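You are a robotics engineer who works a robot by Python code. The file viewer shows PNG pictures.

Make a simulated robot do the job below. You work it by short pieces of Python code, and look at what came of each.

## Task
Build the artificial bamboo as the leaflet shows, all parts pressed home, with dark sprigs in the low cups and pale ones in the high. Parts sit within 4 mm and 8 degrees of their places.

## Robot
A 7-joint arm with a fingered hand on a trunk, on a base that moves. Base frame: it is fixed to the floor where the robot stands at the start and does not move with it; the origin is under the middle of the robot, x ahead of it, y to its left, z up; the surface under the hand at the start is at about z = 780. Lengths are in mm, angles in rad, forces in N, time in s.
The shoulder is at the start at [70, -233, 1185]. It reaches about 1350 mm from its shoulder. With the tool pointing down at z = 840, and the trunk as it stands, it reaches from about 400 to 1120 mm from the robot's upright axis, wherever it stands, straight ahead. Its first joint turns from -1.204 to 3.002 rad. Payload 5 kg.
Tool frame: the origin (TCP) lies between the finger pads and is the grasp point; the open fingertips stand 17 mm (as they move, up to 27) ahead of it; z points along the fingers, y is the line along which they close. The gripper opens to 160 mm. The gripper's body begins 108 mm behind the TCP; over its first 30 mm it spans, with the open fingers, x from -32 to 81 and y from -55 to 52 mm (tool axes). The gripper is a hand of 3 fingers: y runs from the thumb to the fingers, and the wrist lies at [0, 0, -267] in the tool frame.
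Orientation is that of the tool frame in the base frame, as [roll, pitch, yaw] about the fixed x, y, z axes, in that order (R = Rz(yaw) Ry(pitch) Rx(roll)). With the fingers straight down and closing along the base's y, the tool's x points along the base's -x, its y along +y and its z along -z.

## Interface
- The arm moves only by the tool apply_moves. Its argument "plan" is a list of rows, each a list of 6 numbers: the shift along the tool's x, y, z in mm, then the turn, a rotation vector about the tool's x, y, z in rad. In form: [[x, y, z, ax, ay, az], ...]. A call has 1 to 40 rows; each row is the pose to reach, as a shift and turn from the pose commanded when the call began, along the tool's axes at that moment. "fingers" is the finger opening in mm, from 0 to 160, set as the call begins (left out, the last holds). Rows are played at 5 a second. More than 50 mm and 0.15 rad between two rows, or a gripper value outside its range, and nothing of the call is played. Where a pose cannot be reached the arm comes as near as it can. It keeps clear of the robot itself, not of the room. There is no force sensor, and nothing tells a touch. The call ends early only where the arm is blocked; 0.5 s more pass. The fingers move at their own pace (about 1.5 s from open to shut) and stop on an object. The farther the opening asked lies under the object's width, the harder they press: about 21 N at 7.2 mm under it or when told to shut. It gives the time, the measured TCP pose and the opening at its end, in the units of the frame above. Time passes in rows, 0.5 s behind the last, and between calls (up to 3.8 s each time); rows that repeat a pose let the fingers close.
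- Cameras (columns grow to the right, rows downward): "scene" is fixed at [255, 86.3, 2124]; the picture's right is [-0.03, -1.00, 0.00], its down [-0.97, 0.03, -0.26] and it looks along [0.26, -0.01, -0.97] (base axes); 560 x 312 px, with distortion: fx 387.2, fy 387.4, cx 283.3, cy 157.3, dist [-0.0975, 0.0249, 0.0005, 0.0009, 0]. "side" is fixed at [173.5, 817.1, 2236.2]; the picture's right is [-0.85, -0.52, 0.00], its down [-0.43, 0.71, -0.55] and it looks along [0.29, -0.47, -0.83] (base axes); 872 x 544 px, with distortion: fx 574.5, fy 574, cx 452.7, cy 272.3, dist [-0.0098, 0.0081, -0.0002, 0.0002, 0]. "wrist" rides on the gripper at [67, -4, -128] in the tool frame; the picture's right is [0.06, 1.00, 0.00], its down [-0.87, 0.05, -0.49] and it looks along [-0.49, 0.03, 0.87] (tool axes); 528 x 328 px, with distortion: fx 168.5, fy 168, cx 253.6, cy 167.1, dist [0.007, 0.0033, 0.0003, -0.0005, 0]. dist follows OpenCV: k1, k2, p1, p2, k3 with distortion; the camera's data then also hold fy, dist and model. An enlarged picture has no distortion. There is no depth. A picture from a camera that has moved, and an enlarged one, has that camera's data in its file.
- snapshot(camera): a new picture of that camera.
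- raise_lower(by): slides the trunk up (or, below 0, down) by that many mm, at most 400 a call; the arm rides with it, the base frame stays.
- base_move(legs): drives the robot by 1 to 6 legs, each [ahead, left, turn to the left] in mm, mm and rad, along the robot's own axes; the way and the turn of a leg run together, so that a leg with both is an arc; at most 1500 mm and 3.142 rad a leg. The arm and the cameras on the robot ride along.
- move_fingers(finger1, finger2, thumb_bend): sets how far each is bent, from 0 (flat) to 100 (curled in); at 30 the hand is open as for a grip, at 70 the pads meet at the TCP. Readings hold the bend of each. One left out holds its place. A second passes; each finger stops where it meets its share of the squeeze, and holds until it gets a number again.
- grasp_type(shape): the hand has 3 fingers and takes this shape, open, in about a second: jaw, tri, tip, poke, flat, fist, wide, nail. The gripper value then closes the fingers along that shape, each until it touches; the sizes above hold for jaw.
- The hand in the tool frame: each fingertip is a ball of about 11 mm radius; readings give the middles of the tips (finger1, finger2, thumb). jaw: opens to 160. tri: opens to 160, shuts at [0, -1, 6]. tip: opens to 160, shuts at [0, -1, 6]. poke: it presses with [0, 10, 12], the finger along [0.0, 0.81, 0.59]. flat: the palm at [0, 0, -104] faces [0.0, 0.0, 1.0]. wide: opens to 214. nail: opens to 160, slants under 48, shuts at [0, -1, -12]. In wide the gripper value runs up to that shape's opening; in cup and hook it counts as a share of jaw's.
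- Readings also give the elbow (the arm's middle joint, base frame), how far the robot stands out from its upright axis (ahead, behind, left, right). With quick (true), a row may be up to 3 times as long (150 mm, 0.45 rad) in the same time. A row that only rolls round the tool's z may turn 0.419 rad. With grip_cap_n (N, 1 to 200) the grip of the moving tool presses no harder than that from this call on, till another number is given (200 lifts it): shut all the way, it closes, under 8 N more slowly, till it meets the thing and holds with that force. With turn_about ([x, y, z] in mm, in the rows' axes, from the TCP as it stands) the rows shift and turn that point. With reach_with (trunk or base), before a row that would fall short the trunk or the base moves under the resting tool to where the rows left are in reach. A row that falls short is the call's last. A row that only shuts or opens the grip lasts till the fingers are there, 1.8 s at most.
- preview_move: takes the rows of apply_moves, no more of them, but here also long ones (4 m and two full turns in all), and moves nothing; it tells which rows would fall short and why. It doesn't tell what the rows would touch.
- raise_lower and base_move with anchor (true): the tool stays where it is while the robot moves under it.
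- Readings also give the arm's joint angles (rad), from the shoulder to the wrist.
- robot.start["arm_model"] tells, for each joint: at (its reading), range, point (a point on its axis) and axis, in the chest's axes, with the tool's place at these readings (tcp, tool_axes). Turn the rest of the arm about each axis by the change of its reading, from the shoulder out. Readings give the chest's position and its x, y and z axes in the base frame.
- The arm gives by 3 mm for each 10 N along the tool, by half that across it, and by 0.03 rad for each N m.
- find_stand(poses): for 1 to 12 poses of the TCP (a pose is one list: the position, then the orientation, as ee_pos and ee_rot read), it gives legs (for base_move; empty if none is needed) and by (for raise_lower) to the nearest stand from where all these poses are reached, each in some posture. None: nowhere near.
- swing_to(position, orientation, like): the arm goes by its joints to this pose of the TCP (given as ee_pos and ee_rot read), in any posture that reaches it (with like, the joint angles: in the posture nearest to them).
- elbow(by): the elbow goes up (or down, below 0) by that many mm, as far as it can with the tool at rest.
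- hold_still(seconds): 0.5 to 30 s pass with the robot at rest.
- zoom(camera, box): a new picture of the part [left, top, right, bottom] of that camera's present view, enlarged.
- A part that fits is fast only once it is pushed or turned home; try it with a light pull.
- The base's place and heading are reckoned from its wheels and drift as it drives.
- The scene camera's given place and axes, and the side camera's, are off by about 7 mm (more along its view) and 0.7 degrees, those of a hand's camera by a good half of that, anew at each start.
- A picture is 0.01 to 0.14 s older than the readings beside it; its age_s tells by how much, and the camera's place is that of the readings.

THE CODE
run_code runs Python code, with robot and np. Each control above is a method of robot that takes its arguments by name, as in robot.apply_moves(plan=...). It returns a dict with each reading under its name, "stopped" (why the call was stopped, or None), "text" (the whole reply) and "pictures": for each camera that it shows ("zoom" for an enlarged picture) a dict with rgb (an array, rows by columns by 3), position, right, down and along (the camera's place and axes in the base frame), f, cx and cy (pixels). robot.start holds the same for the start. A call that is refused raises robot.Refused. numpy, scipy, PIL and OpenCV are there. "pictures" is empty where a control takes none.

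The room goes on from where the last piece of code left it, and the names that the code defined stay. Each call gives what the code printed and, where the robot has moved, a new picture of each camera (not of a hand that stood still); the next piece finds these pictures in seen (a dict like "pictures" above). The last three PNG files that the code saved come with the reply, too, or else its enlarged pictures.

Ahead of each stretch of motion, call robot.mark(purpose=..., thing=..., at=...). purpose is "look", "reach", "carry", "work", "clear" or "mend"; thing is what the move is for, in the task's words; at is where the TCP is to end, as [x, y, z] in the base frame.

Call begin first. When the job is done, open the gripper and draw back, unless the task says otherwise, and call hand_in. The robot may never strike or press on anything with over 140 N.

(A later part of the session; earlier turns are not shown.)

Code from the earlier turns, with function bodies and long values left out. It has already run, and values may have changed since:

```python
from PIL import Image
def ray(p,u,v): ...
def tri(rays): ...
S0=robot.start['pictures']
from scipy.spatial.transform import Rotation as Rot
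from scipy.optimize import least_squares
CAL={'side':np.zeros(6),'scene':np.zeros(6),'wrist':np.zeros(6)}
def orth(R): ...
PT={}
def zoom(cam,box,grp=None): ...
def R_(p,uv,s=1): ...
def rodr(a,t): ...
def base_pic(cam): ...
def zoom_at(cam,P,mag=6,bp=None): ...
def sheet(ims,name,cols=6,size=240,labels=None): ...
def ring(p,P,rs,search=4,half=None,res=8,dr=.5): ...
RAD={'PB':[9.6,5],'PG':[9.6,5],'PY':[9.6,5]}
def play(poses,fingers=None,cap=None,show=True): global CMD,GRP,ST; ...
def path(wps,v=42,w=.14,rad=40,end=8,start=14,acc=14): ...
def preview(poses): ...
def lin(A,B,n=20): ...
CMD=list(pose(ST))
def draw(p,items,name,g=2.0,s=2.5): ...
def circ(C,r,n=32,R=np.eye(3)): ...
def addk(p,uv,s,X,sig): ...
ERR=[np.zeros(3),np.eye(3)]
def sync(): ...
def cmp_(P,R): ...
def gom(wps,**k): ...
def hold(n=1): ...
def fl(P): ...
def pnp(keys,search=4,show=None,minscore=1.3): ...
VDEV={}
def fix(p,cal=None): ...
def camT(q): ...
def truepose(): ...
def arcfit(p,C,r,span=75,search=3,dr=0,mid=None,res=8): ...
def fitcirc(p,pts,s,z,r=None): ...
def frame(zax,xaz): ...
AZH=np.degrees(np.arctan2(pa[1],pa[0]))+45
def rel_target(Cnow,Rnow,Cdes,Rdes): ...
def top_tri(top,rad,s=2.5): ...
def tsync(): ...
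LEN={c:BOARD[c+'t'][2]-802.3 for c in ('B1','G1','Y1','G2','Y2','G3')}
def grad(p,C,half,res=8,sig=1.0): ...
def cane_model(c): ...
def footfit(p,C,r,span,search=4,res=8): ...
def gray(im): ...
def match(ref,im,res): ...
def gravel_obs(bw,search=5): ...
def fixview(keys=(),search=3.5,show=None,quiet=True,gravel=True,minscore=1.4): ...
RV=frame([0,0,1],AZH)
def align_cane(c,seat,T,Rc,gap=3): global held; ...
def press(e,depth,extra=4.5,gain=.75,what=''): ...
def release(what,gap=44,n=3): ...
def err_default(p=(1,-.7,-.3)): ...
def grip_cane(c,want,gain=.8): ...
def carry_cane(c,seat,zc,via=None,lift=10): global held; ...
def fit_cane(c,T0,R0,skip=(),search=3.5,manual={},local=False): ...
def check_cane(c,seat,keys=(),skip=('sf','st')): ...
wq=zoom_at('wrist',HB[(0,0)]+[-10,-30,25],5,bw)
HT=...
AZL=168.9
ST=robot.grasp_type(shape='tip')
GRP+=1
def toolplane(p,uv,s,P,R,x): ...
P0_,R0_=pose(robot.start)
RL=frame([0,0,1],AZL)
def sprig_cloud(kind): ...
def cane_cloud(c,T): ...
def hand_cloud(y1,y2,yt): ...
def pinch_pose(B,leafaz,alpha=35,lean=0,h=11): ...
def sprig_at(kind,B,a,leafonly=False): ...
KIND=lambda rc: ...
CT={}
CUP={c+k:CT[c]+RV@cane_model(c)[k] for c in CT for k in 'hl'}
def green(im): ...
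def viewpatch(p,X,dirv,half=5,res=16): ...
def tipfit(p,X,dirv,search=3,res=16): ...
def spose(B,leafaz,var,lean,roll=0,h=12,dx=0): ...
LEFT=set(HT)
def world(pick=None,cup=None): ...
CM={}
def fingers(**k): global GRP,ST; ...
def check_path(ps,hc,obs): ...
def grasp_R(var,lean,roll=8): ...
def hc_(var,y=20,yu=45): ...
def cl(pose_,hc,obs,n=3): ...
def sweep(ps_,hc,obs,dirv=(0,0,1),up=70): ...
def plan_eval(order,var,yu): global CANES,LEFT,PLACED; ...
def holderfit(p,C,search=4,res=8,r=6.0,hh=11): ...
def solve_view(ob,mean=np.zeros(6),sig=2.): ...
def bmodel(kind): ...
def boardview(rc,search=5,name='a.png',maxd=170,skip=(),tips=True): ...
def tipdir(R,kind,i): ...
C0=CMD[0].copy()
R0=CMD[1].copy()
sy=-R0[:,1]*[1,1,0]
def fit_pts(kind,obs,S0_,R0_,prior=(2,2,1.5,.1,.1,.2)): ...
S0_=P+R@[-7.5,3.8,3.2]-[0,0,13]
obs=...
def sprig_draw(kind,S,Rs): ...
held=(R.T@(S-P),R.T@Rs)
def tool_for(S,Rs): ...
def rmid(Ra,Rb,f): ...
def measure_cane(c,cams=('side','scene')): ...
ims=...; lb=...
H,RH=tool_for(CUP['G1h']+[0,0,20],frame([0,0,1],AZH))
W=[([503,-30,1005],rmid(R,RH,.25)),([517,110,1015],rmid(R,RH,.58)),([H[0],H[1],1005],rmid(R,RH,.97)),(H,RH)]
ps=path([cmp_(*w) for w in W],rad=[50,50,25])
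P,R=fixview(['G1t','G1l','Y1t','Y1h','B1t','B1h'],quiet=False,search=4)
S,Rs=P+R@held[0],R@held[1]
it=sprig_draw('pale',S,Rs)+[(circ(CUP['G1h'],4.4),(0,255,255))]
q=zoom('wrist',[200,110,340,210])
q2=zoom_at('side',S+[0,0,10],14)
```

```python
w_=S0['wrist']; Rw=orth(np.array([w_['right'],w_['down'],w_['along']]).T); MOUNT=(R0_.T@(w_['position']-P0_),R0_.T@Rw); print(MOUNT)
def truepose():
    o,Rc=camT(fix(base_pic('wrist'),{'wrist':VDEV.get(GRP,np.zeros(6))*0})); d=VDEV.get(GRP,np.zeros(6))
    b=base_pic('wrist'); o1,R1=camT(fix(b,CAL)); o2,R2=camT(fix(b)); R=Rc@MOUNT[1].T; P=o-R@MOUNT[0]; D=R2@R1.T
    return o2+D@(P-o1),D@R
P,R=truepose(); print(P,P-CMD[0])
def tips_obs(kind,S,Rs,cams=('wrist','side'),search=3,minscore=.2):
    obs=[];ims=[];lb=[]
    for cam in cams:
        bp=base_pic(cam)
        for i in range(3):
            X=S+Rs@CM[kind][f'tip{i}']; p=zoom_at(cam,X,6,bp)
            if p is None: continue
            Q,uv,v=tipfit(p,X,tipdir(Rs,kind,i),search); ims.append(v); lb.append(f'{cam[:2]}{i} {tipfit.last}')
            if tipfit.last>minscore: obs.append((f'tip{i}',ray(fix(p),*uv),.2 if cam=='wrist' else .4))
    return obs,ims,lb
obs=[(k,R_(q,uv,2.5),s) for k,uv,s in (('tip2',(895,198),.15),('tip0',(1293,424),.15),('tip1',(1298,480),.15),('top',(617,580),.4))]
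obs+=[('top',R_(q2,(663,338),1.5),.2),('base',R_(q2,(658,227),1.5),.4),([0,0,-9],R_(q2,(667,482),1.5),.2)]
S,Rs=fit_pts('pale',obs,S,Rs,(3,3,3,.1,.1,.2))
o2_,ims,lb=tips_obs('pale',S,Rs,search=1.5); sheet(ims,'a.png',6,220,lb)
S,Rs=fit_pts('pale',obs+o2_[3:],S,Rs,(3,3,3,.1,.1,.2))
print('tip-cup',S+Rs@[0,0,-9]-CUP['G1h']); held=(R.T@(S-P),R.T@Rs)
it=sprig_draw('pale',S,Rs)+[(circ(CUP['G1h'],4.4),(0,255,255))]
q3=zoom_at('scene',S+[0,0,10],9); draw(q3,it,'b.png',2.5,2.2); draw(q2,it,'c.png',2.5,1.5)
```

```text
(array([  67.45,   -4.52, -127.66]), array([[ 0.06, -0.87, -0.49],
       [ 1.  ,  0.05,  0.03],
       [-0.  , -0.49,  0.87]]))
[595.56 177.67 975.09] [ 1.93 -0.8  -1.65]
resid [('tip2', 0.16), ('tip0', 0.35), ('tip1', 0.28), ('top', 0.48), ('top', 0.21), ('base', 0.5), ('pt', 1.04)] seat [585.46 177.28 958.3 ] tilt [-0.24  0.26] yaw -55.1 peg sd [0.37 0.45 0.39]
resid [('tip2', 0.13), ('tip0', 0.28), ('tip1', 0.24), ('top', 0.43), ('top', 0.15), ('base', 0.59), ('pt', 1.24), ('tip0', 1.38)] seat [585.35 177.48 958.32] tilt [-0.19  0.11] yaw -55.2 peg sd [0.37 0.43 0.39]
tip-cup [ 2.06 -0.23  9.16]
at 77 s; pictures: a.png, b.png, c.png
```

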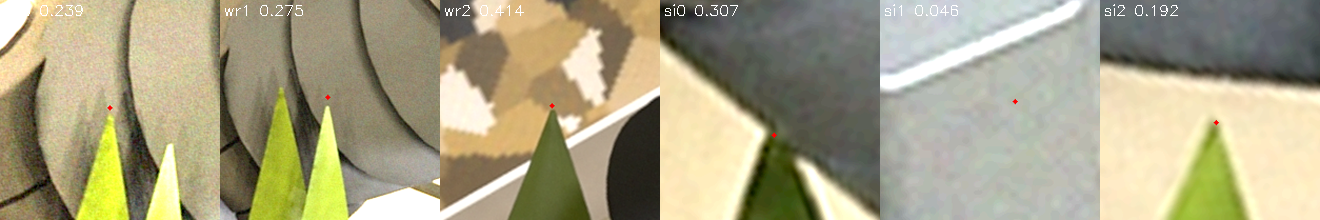

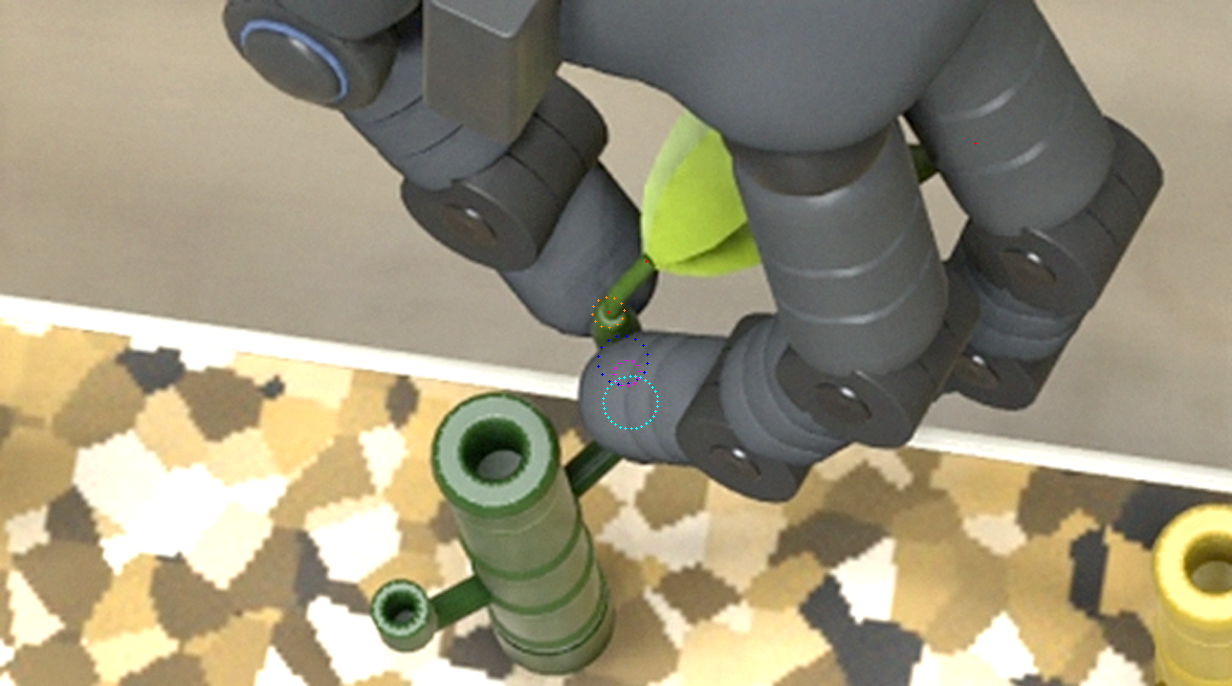

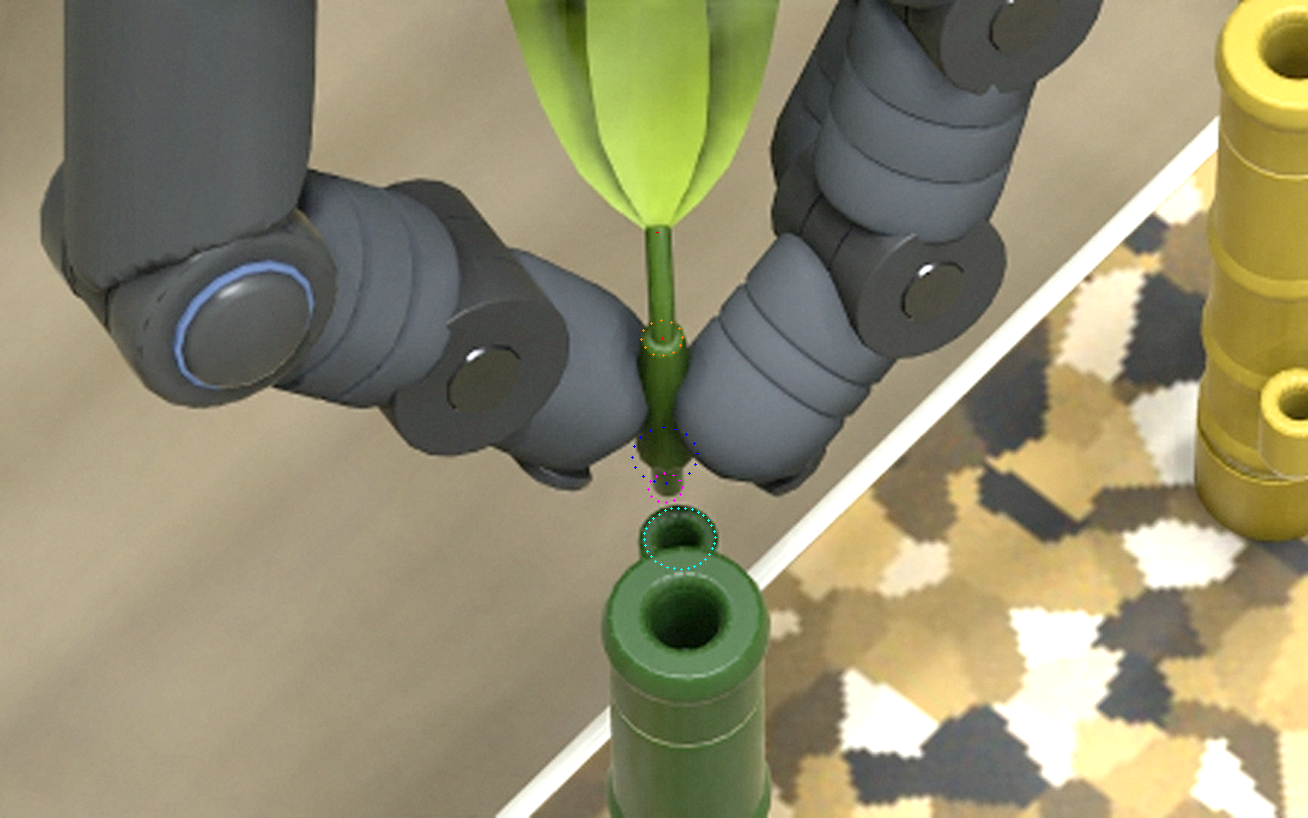

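```python
ims=[];rays=[]
for cam in ('side','scene'):
    p=zoom_at(cam,HT[(0,0)],6); Q,uv,v=ring(p,HT[(0,0)],[5.7,2.5],2); print(cam,Q-HT[(0,0)],ring.last); ims.append(v); rays.append(ray(fix(p),*uv))
print(tri(rays)[0]-HT[(0,0)],tri(rays)[1]); sheet(ims,'a.png',2,300)
def stem_draw(S,Rs,L0=0): return [(circ(S+Rs@[0,0,z],r,16,Rs),c) for z,r,c in ((L0,3.6,(0,0,255)),(18,3.6,(255,0,0)),(28,2.3,(255,128,0)))]
Rb=RL@rodr([0,1,0],np.radians(2.6))
a=draw(wq,stem_draw(HT[(0,0)]+RL@[.2,0,0],Rb)+stem_draw(HT[(0,1)]+RL@[.2,0,0],Rb),None,2.2,5)
Image.fromarray(np.hstack([a[600:1000,350:1050],a[720:1120,1650:2250]])).save('b.png')
p=zoom_at('wrist',HT[(0,1)]+[0,0,15],8); 
if p: draw(p,stem_draw(HT[(0,1)]+RL@[.2,0,0],Rb),'c.png',2.5,2.5)
```

```text
side [ 1.85 -1.15  0.  ] (array([6.1, 2. ]), np.float64(0.24))
scene [ 1.  -2.3  0. ] (array([5.2, 2. ]), np.float64(0.44))
[ 1.92 -2.5  -2.28] [0.4643749208931884, 0.4643749208932051]
at 77 s; pictures: a.png, b.png, c.png
```

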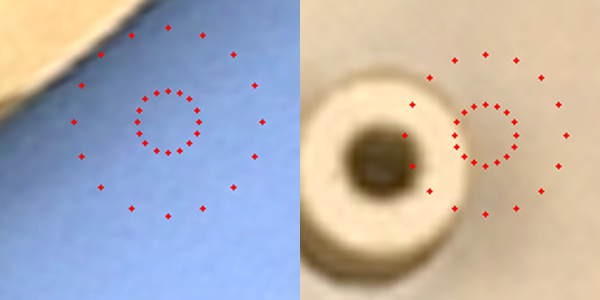

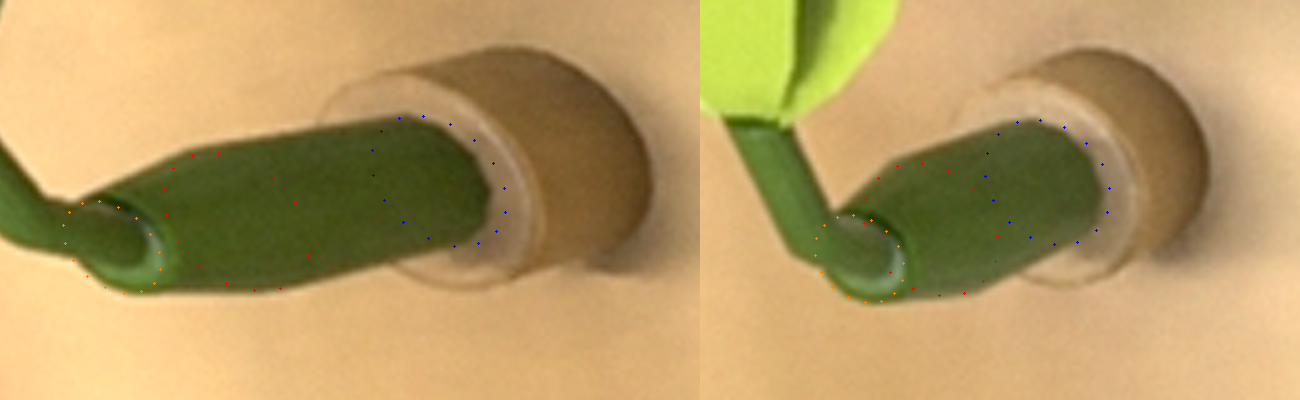

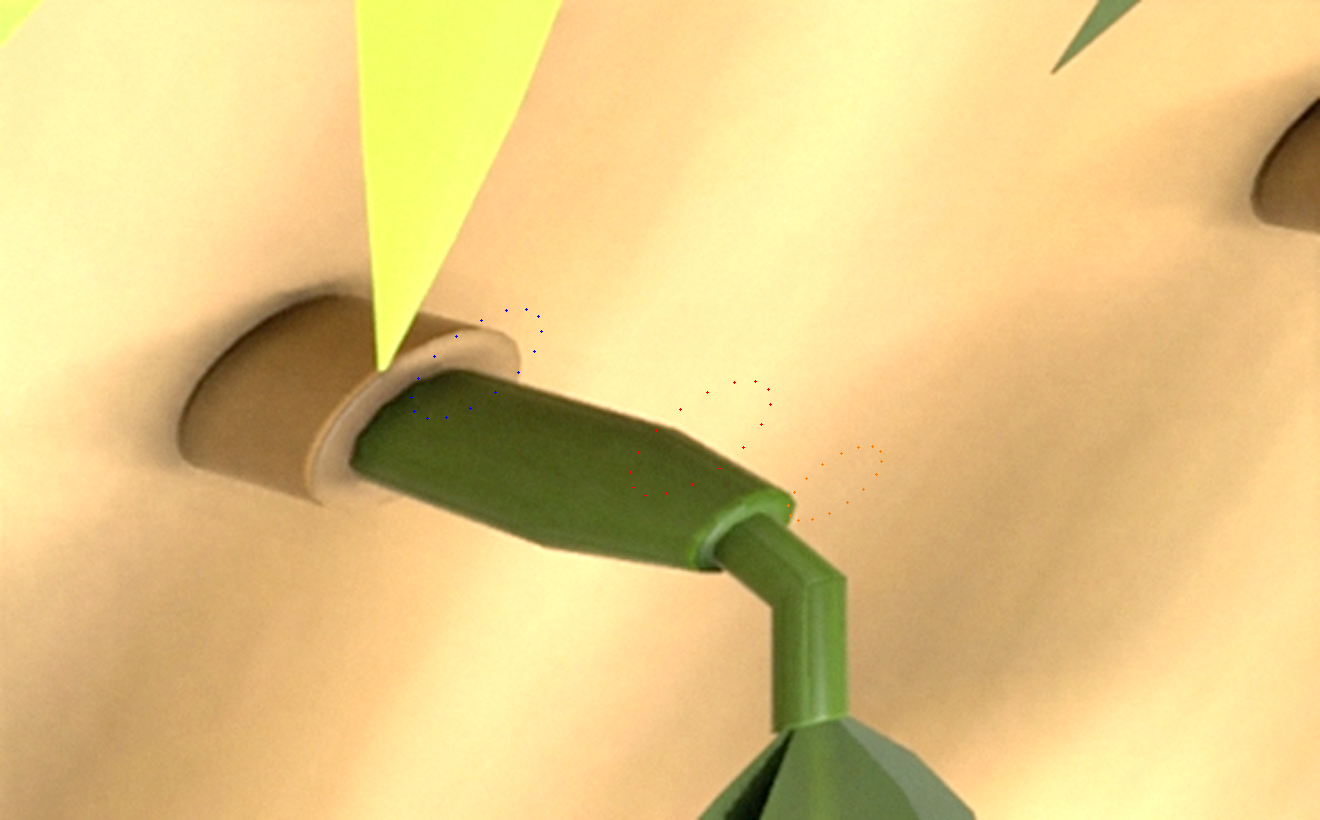

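```python
ZS=.7; ZP=-7.5
def sprig_draw(kind,S,Rs): return [([S+Rs@v for v in CM[kind].values()],(255,0,0)),(circ(S+Rs@[0,0,ZS],3.3,16,Rs),(0,0,255)),(circ(S+Rs@[0,0,ZP],1.8,12,Rs),(255,0,255)),(circ(S+Rs@[0,0,28],2.3,12,Rs),(255,128,0))]
obs[-1]=([0,0,ZP],R_(q2,(667,482),1.5),.2); obs.append(([0,0,ZS],R_(q2,(665,448),1.5),.3)); obs.append(('top',R_(q3,(611,317),2.2),.4))
S,Rs=fit_pts('pale',obs,S,Rs,(3,3,3,.1,.1,.2)); print('tip-cup',S+Rs@[0,0,ZP]-CUP['G1h']); held=(R.T@(S-P),R.T@Rs)
def cupR(cup): return frame([0,0,1],AZH+(0 if cup[2]=='h' else 180))
def to_cup(cup,S,Rs,gap=2.):
    t=rel_target(S,Rs,CUP[cup]+[0,0,-ZP+gap],cupR(cup)); d=t[0]-CMD[0]; dr=Rot.from_matrix(t[1]@CMD[1].T).magnitude()
    n=max(2,int(np.ceil(max(abs(d[2])/6,dr/.05)))); L=lin((CMD[0],CMD[1]),t,n)
    L=[(CMD[0]+d*[min(1,1.6*(i+1)/n),min(1,1.6*(i+1)/n),(i+1)/n],r) for i,(p,r) in enumerate(L)]
    play(L)
def look_cup(cup,kind,keys=(),cams=('side','scene')):
    P,R=fixview(keys); S,Rs=P+R@held[0],R@held[1]; e=S+Rs@[0,0,ZP]-CUP[cup]; print('tip-cup',e,'tilt',np.degrees(Rs[:2,2]))
    it=sprig_draw(kind,S,Rs)+[(circ(CUP[cup],4.4),(0,255,255))]; look_cup.q=q=zoom_at('wrist',S+[0,0,8],6); A=[draw(q,it,None,2.5,2.5)[:,260:1060]]
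    look_cup.s=q=zoom_at('side',S+[0,0,5],18); A.append(draw(q,it,None,2.5,1.5)[:,354:954])
    Image.fromarray(np.hstack([a[:817] for a in A])).save('b.png')
    return S,Rs,e
to_cup('G1h',S,Rs)
S,Rs,e=look_cup('G1h','pale',['Y1h'])
```

```text
resid [('tip2', 0.16), ('tip0', 0.39), ('tip1', 0.27), ('top', 0.59), ('top', 0.15), ('base', 0.49), ('pt', 0.25), ('pt', 0.32), ('top', 0.82)] seat [585.37 177.15 958.22] tilt [-0.22  0.34] yaw -55.0 peg sd [0.23 0.33 0.36]
tip-cup [ 2.07 -0.58 10.57]
t 77.5 rows 2 tcp [591.3 178.6 969.1] err [-0.35 -0.2   0.95] rot err(mrad) [ 1. -1.  1.] gap 37.1 q [-0.46  2.35 -0.76  1.94 -0.21  0.54 -1.8 ] elb [ 446.  234. 1708.]
view dev [ 0.95 -4.27 -1.62] [-0.9 -1.6 -1. ] cost 21.5 gravel 14 rings 1 true [593.18 177.97 967.84] true-cmd [ 1.54 -0.83 -0.3 ] [ 3. -5. -0.]
tip-cup [-0.31  0.03  3.31] tilt [-0.22 -0.16]
at 78 s; pictures: scene, wrist, side, b.png
```

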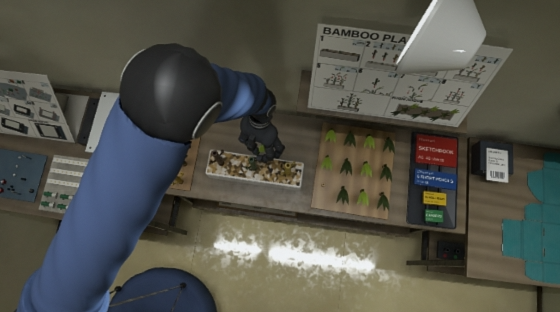

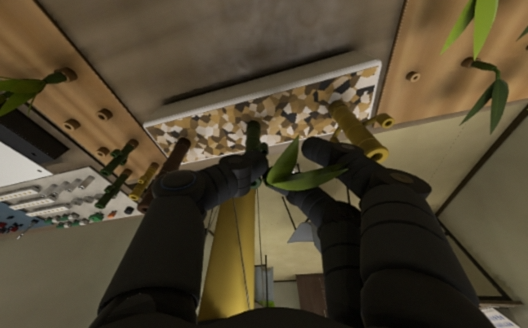

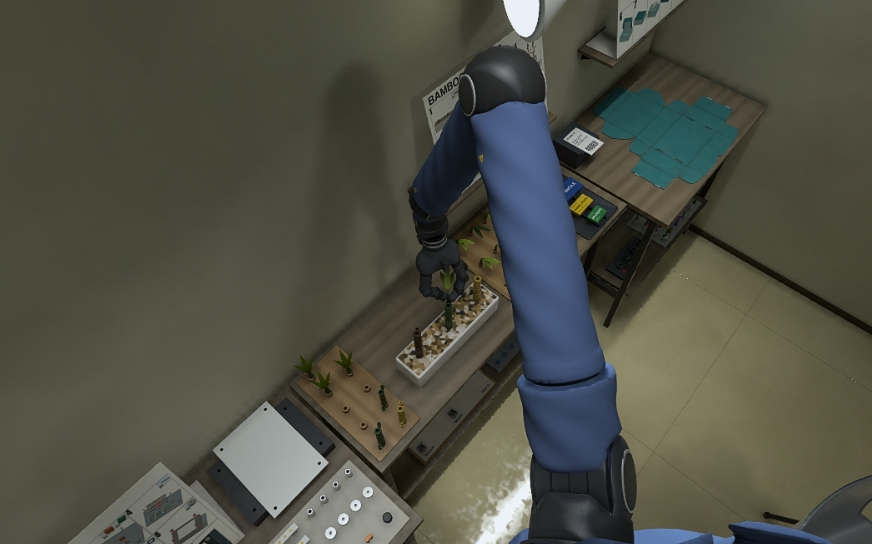

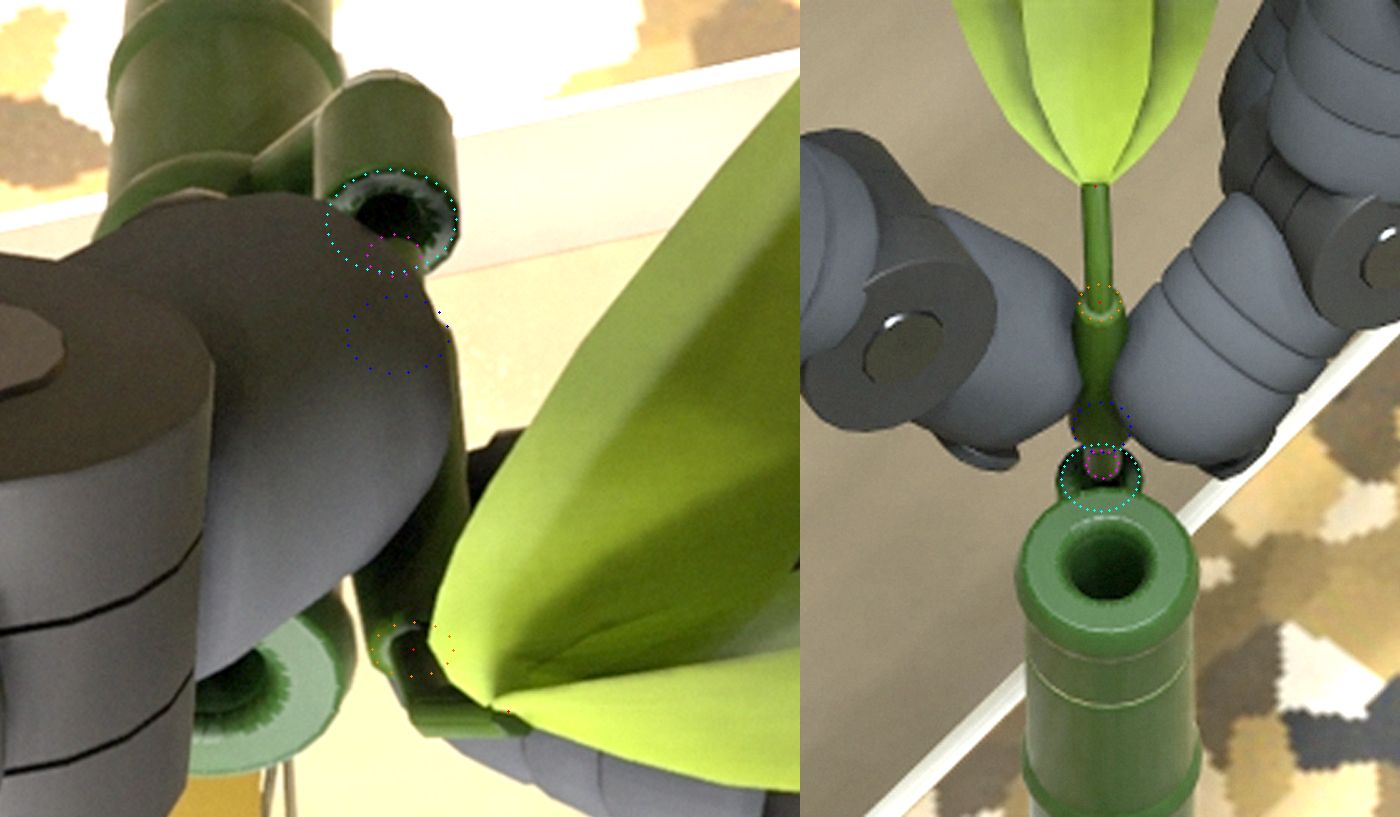

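```python
import inspect
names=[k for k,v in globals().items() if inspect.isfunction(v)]
print(names)
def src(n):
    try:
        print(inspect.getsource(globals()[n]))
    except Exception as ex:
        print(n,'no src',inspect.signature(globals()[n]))
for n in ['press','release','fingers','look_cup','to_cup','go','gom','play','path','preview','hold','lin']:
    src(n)
```

```text
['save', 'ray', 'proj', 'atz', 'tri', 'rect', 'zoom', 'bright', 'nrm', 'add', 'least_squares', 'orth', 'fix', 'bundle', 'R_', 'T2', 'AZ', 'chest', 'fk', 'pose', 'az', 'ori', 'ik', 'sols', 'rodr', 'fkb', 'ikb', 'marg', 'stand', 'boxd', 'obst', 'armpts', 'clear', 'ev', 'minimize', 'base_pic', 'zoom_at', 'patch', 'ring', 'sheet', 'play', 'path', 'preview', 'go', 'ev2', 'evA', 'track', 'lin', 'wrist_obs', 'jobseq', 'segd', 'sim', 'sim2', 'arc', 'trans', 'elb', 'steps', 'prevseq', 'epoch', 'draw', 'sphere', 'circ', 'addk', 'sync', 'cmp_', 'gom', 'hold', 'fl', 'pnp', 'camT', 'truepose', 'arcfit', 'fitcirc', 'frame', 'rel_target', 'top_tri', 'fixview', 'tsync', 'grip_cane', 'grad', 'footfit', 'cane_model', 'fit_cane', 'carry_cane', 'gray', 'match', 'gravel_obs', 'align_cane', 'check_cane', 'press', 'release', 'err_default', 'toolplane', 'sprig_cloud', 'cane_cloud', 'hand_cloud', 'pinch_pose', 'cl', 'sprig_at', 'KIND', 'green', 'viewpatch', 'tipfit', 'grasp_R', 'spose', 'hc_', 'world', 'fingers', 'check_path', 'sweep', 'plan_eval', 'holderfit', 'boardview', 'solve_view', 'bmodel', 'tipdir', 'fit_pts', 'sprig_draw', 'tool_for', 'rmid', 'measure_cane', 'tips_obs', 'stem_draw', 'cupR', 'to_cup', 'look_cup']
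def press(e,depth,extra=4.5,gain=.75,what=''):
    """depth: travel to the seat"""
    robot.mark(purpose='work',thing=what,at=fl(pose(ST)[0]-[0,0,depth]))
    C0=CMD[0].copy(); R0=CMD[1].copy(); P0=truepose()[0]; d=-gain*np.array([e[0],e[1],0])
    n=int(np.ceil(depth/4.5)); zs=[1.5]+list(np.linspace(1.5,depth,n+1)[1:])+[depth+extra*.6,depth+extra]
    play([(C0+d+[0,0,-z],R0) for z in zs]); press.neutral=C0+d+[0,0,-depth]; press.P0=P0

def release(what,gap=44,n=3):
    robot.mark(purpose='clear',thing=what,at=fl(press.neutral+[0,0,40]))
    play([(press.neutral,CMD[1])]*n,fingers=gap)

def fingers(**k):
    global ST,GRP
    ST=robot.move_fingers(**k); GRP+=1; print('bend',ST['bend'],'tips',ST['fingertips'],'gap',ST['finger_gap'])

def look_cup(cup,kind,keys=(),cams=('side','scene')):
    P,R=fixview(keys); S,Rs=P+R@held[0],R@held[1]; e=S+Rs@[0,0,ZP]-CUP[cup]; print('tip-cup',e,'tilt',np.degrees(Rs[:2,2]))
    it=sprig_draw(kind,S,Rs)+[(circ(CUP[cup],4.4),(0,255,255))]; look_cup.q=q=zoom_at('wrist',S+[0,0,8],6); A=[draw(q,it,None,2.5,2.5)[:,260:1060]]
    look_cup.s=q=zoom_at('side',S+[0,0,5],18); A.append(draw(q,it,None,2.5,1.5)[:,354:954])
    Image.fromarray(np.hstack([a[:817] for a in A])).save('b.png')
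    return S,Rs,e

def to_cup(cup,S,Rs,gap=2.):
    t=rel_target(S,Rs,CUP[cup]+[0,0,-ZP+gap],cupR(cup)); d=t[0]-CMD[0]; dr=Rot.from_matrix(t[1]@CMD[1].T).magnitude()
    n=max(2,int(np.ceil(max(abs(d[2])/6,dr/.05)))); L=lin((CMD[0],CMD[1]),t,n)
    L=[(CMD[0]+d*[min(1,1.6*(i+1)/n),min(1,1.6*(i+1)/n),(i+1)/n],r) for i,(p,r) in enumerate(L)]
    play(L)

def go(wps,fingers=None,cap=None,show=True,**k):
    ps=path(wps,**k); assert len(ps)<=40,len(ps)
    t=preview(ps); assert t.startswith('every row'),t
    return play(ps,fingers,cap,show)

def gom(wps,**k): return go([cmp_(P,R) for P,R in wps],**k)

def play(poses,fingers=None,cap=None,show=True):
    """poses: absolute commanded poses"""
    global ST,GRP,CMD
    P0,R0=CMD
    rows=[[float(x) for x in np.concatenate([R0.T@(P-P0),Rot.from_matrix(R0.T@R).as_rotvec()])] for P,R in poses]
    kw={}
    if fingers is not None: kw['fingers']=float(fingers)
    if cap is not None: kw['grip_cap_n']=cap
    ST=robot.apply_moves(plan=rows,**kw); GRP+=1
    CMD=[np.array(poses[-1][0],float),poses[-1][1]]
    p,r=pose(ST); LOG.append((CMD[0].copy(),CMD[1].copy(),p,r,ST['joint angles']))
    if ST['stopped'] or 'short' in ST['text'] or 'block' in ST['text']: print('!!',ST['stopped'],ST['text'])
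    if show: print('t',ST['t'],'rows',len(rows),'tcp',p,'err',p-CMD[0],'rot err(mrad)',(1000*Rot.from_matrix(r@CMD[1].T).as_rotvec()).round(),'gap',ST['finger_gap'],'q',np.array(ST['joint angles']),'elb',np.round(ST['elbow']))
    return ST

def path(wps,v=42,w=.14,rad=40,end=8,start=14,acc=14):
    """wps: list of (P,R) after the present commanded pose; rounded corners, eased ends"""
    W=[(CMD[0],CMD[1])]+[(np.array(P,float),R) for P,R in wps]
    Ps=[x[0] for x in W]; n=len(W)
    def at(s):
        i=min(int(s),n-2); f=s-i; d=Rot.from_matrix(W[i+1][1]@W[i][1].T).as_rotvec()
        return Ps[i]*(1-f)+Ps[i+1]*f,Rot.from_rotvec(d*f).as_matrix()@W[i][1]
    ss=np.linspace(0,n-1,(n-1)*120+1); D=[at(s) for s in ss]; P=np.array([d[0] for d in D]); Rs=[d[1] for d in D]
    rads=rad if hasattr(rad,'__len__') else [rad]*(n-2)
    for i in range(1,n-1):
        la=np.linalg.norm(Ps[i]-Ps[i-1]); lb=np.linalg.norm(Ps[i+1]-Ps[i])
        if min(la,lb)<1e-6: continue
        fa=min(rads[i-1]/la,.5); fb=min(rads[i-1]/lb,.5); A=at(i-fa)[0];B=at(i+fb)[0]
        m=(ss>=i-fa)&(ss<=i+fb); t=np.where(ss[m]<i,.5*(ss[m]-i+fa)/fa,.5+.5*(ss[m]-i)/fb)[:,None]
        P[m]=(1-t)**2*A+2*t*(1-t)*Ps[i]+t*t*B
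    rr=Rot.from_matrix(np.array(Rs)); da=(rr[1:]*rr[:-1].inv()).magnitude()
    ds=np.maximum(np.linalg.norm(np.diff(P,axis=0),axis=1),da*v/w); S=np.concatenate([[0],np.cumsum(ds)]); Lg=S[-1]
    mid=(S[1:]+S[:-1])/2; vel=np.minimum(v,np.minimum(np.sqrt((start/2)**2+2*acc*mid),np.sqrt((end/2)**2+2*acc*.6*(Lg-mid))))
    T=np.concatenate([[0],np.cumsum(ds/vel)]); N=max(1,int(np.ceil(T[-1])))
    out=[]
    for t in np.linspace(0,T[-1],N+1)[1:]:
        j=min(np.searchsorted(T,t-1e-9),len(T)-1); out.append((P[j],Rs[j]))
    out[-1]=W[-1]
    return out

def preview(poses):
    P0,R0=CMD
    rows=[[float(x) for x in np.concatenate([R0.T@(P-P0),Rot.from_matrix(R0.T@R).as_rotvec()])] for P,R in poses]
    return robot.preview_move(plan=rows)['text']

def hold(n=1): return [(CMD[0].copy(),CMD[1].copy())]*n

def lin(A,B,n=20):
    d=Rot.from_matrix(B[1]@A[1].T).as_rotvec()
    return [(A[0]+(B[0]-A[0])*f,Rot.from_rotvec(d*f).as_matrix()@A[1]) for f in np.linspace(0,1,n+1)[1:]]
at 78 s; pictures: none, as the robot has not moved
```

```python
press(e,e[2]+8.2,extra=3.5,what='pale sprig into the high cup of the thick green cane')
print(ST['bend'],ST['fingertips'])
S1,Rs1,e1=look_cup('G1h','pale',['G1t','B1t','Y1t','G1l','Y1l','Y1h','B1h'])
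obs,ims,lb=tips_obs('pale',CUP['G1h']-[0,0,ZS],cupR('G1h'),search=4); sheet(ims,'a.png',6,220,lb)
S2,Rs2=fit_pts('pale',obs,CUP['G1h']-[0,0,ZS],cupR('G1h'),prior=(.3,.3,4,.1,.1,.2)); print(S2-CUP['G1h'])
```

```text
t 78.9 rows 6 tcp [591.1 178.1 955.4] err [-0.77 -0.68  2.27] rot err(mrad) [ 1. -0.  1.] gap 36.9 q [-0.48  2.33 -0.74  1.93 -0.22  0.53 -1.8 ] elb [ 453.  228. 1698.]
[53.0, 69.0, 74.0] [[15.4, 45.4, 5.6], [-14.8, 13.6, 3.6], [-0.7, -4.5, 1.3]]
view dev [ 1.66 -3.3  -2.29] [-0.1 -1.2 -0.3] cost 20.3 gravel 12 rings 1 true [593.72 178.1  955.04] true-cmd [ 1.84 -0.67  1.91] [ 2. -5. -1.]
tip-cup [ 0.22  0.14 -9.48] tilt [-0.2  -0.08]
resid [('tip0', 0.23), ('tip1', 2.71), ('tip2', 0.31), ('tip0', 1.36)] seat [582.85 178.87 939.46] tilt [ 0.88 -1.15] yaw -56.3 peg sd [0.68 0.95 1.11]
[-0.47  1.18 -0.7 ]
at 79 s; pictures: scene, wrist, side, b.png, a.png
```

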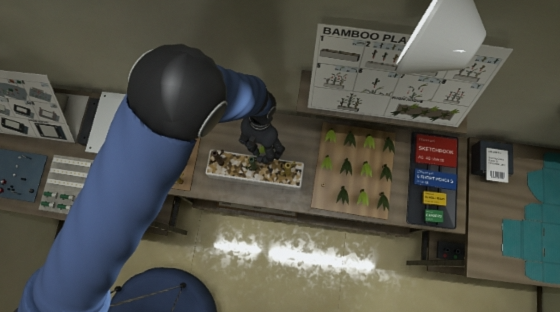

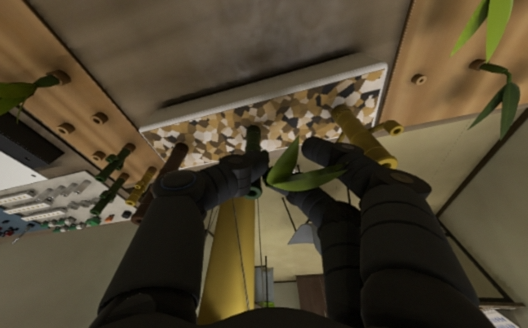

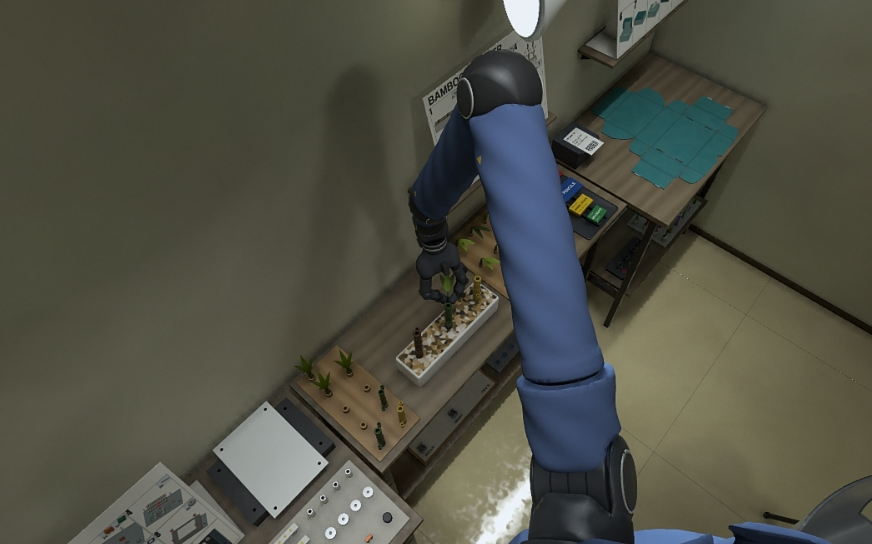

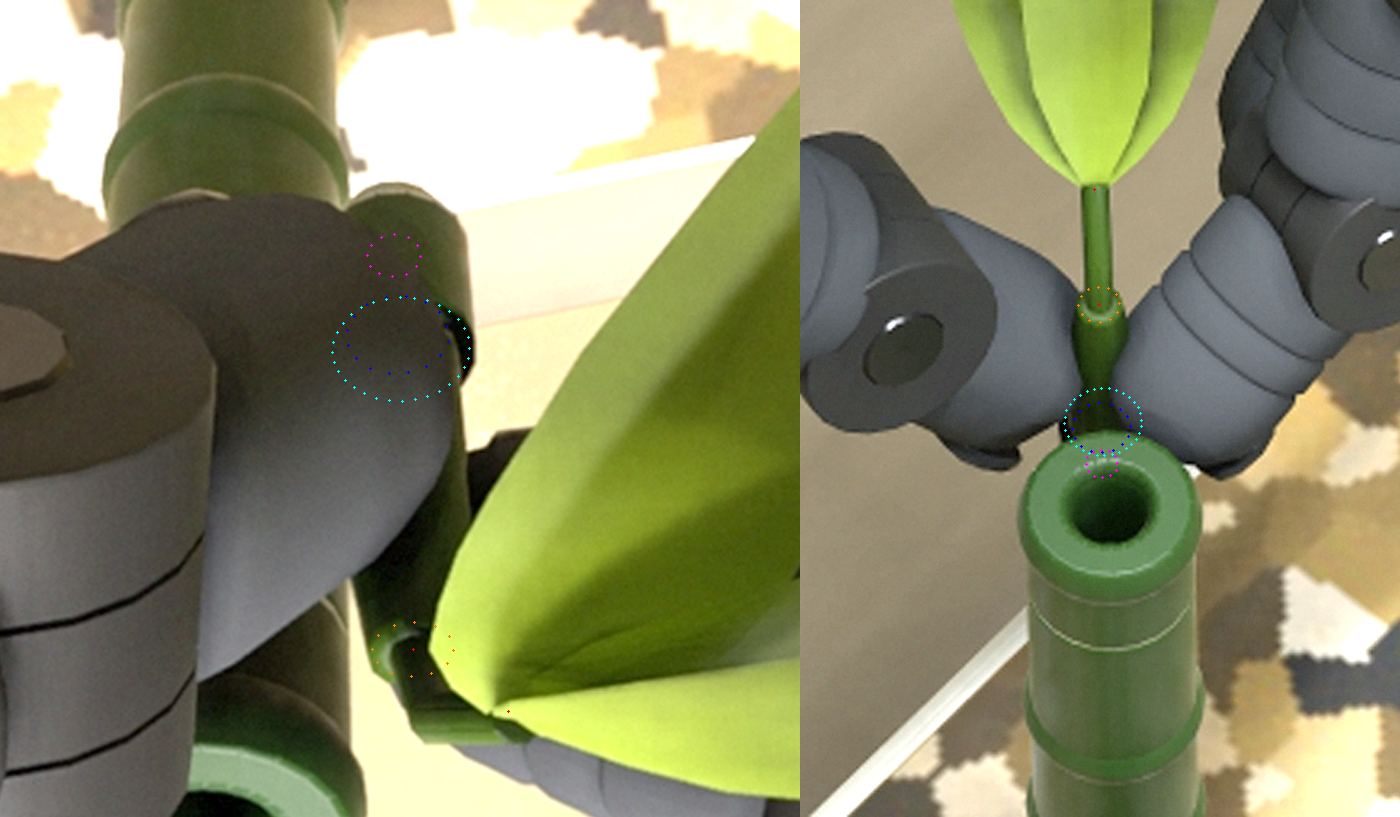

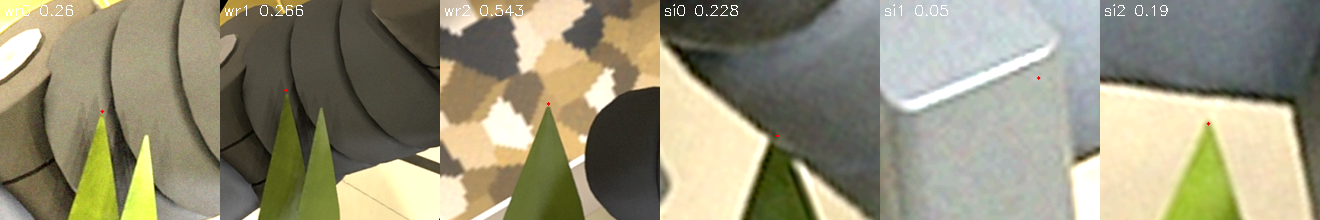

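```python
robot.mark(purpose='work',thing='light pull on the pale sprig',at=fl(press.neutral+[0,0,2.5]))
play([(press.neutral,CMD[1]),(press.neutral+[0,0,2.8],CMD[1])])
print(ST['bend'],ST['fingertips'])
S1,Rs1,e1=look_cup('G1h','pale',['G1t','B1t','Y1t','G1l','Y1l','Y1h','B1h'])
obs,ims,lb=tips_obs('pale',CUP['G1h']-[0,0,ZS],cupR('G1h'),search=4); sheet(ims,'a.png',6,220,lb)
S2,Rs2=fit_pts('pale',obs,CUP['G1h']-[0,0,ZS],cupR('G1h'),prior=(.3,.3,4,.1,.1,.2)); print(S2-CUP['G1h'])
```

```text
t 79.7 rows 2 tcp [591.2 178.7 960.7] err [-0.67 -0.08  1.27] rot err(mrad) [ 1. -2.  1.] gap 37.1 q [-0.47  2.34 -0.75  1.93 -0.22  0.53 -1.8 ] elb [ 449.  232. 1702.]
[53.0, 69.0, 74.0] [[15.4, 45.4, 5.6], [-14.8, 13.6, 3.6], [0.3, -5.5, 2.0]]
view dev [ 0.36 -2.62 -1.52] [-1.6 -0.9 -0.1] cost 18.4 gravel 13 rings 1 true [593.94 177.33 960.08] true-cmd [ 2.07 -1.45  0.64] [ 3. -6. -1.]
tip-cup [ 0.49 -0.62 -4.47] tilt [-0.3  -0.14]
resid [('tip0', 0.3), ('tip1', 1.6), ('tip2', 0.42), ('tip0', 1.46), ('tip2', 0.12)] seat [582.6  178.3  943.74] tilt [ 1.65 -2.19] yaw -56.0 peg sd [0.78 0.46 0.76]
[-0.72  0.61  3.58]
at 80 s; pictures: scene, wrist, side, b.png, a.png
```

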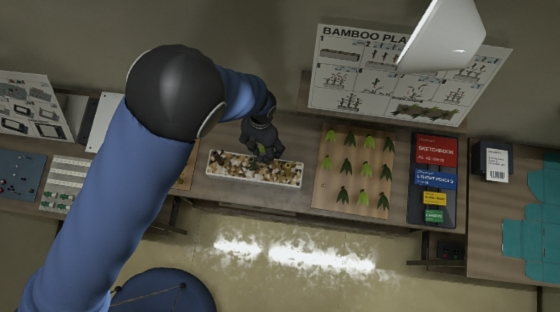

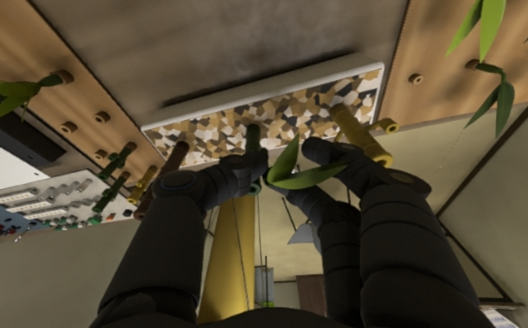

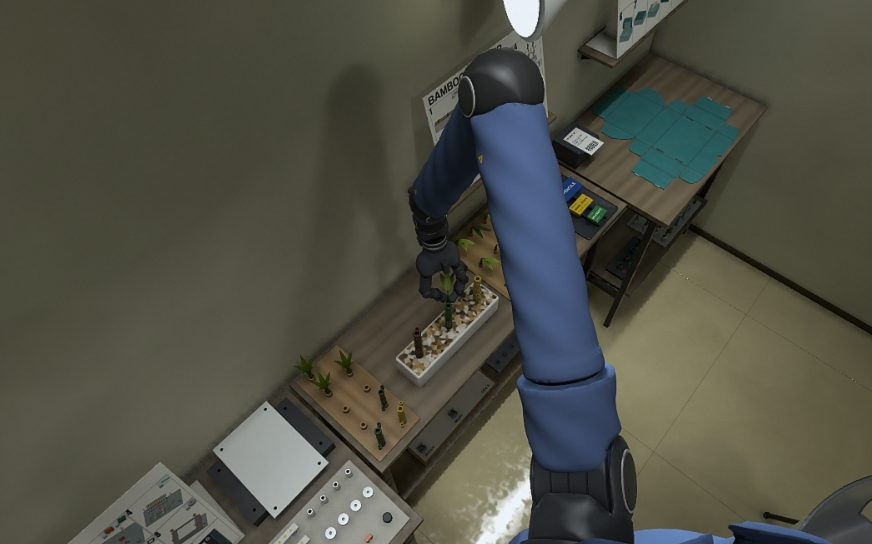

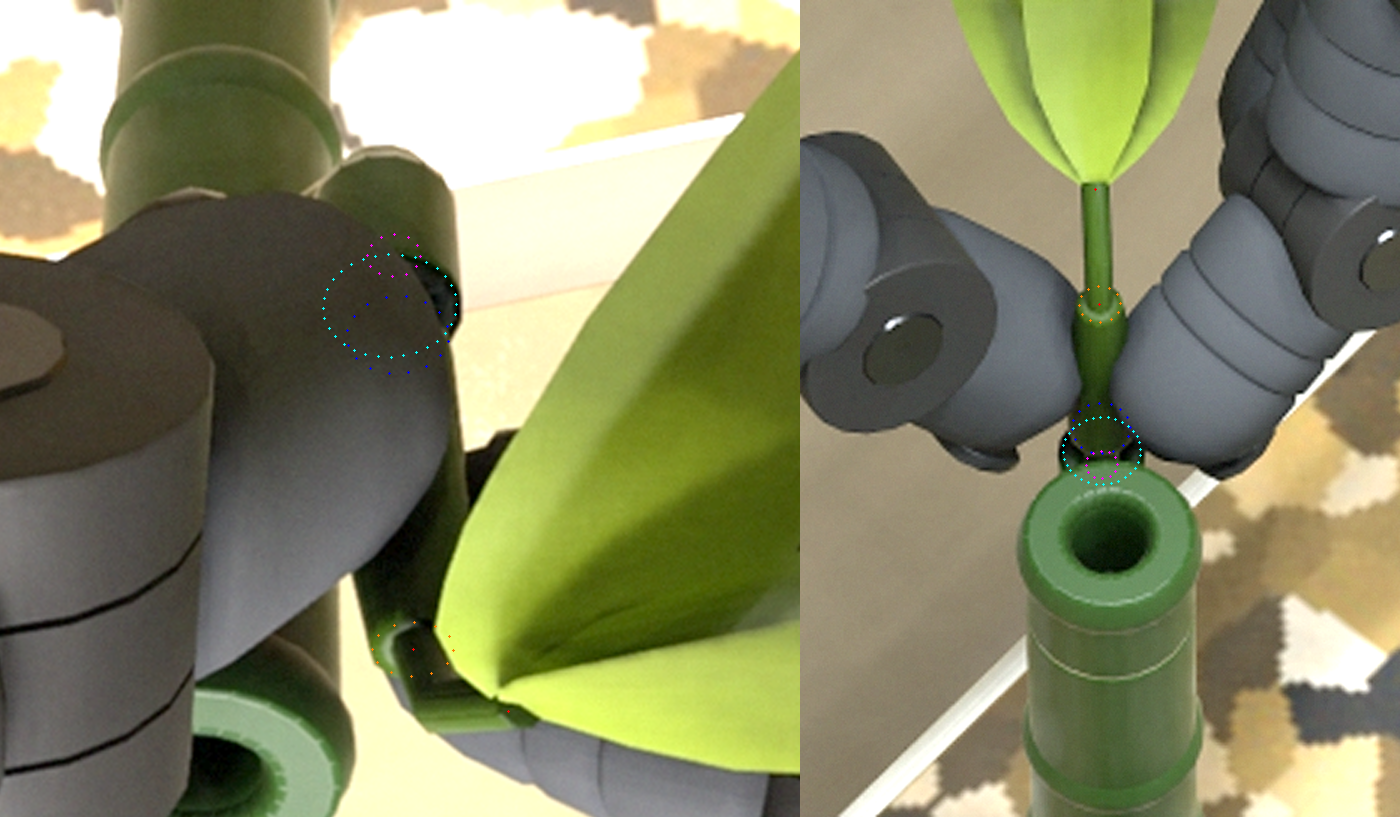

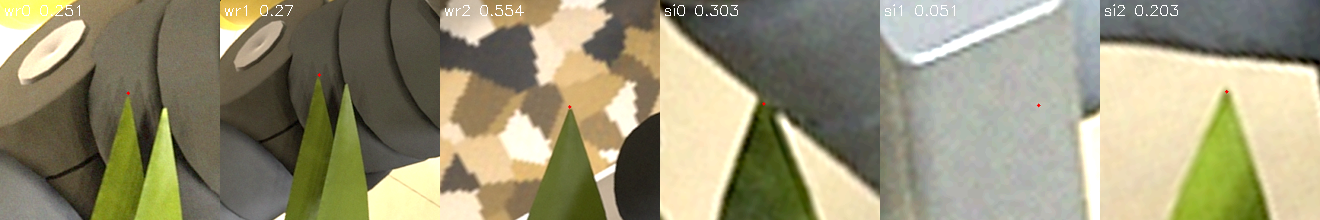

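```python
robot.mark(purpose='work',thing='press the pale sprig home',at=fl(press.neutral-[0,0,4]))
N=press.neutral.copy()
play([(N+[0,0,z],CMD[1]) for z in (-1,-4.5,-6.5,-7.5)])
print(ST['bend'],ST['fingertips'])
S1,Rs1,e1=look_cup('G1h','pale',['G1t','B1t','Y1t','G1l','Y1l','Y1h','B1h'])
obs,ims,lb=tips_obs('pale',CUP['G1h']-[0,0,ZS],cupR('G1h'),search=2.5); sheet(ims,'a.png',6,220,lb)
S2,Rs2=fit_pts('pale',obs,CUP['G1h']-[0,0,ZS],cupR('G1h'),prior=(.3,.3,4,.1,.1,.2)); print(S2-CUP['G1h'])
```

```text
t 80.8 rows 4 tcp [591.7 179.4 954.9] err [-0.17  0.62  5.77] rot err(mrad) [ 1. -1.  1.] gap 36.4 q [-0.49  2.33 -0.74  1.92 -0.22  0.53 -1.8 ] elb [ 457.  229. 1695.]
[53.0, 69.0, 74.0] [[15.4, 45.4, 5.6], [-14.8, 13.6, 3.6], [0.4, -4.1, 1.6]]
view dev [ 1.01 -2.73 -1.78] [ 0.3 -0.7 -0.8] cost 21.3 gravel 12 rings 2 true [594.17 177.58 953.53] true-cmd [ 2.29 -1.2   4.4 ] [ 2. -3. -1.]
tip-cup [  0.62  -0.39 -10.97] tilt [-0.08 -0.08]
resid [('tip0', 0.1), ('tip1', 0.31), ('tip2', 0.09), ('tip0', 1.83), ('tip2', 0.42)] seat [582.99 178.38 938.91] tilt [ 1.26 -1.99] yaw -56.4 peg sd [0.38 0.53 0.69]
[-0.33  0.69 -1.24]
at 81 s; pictures: scene, wrist, side, b.png, a.png
```

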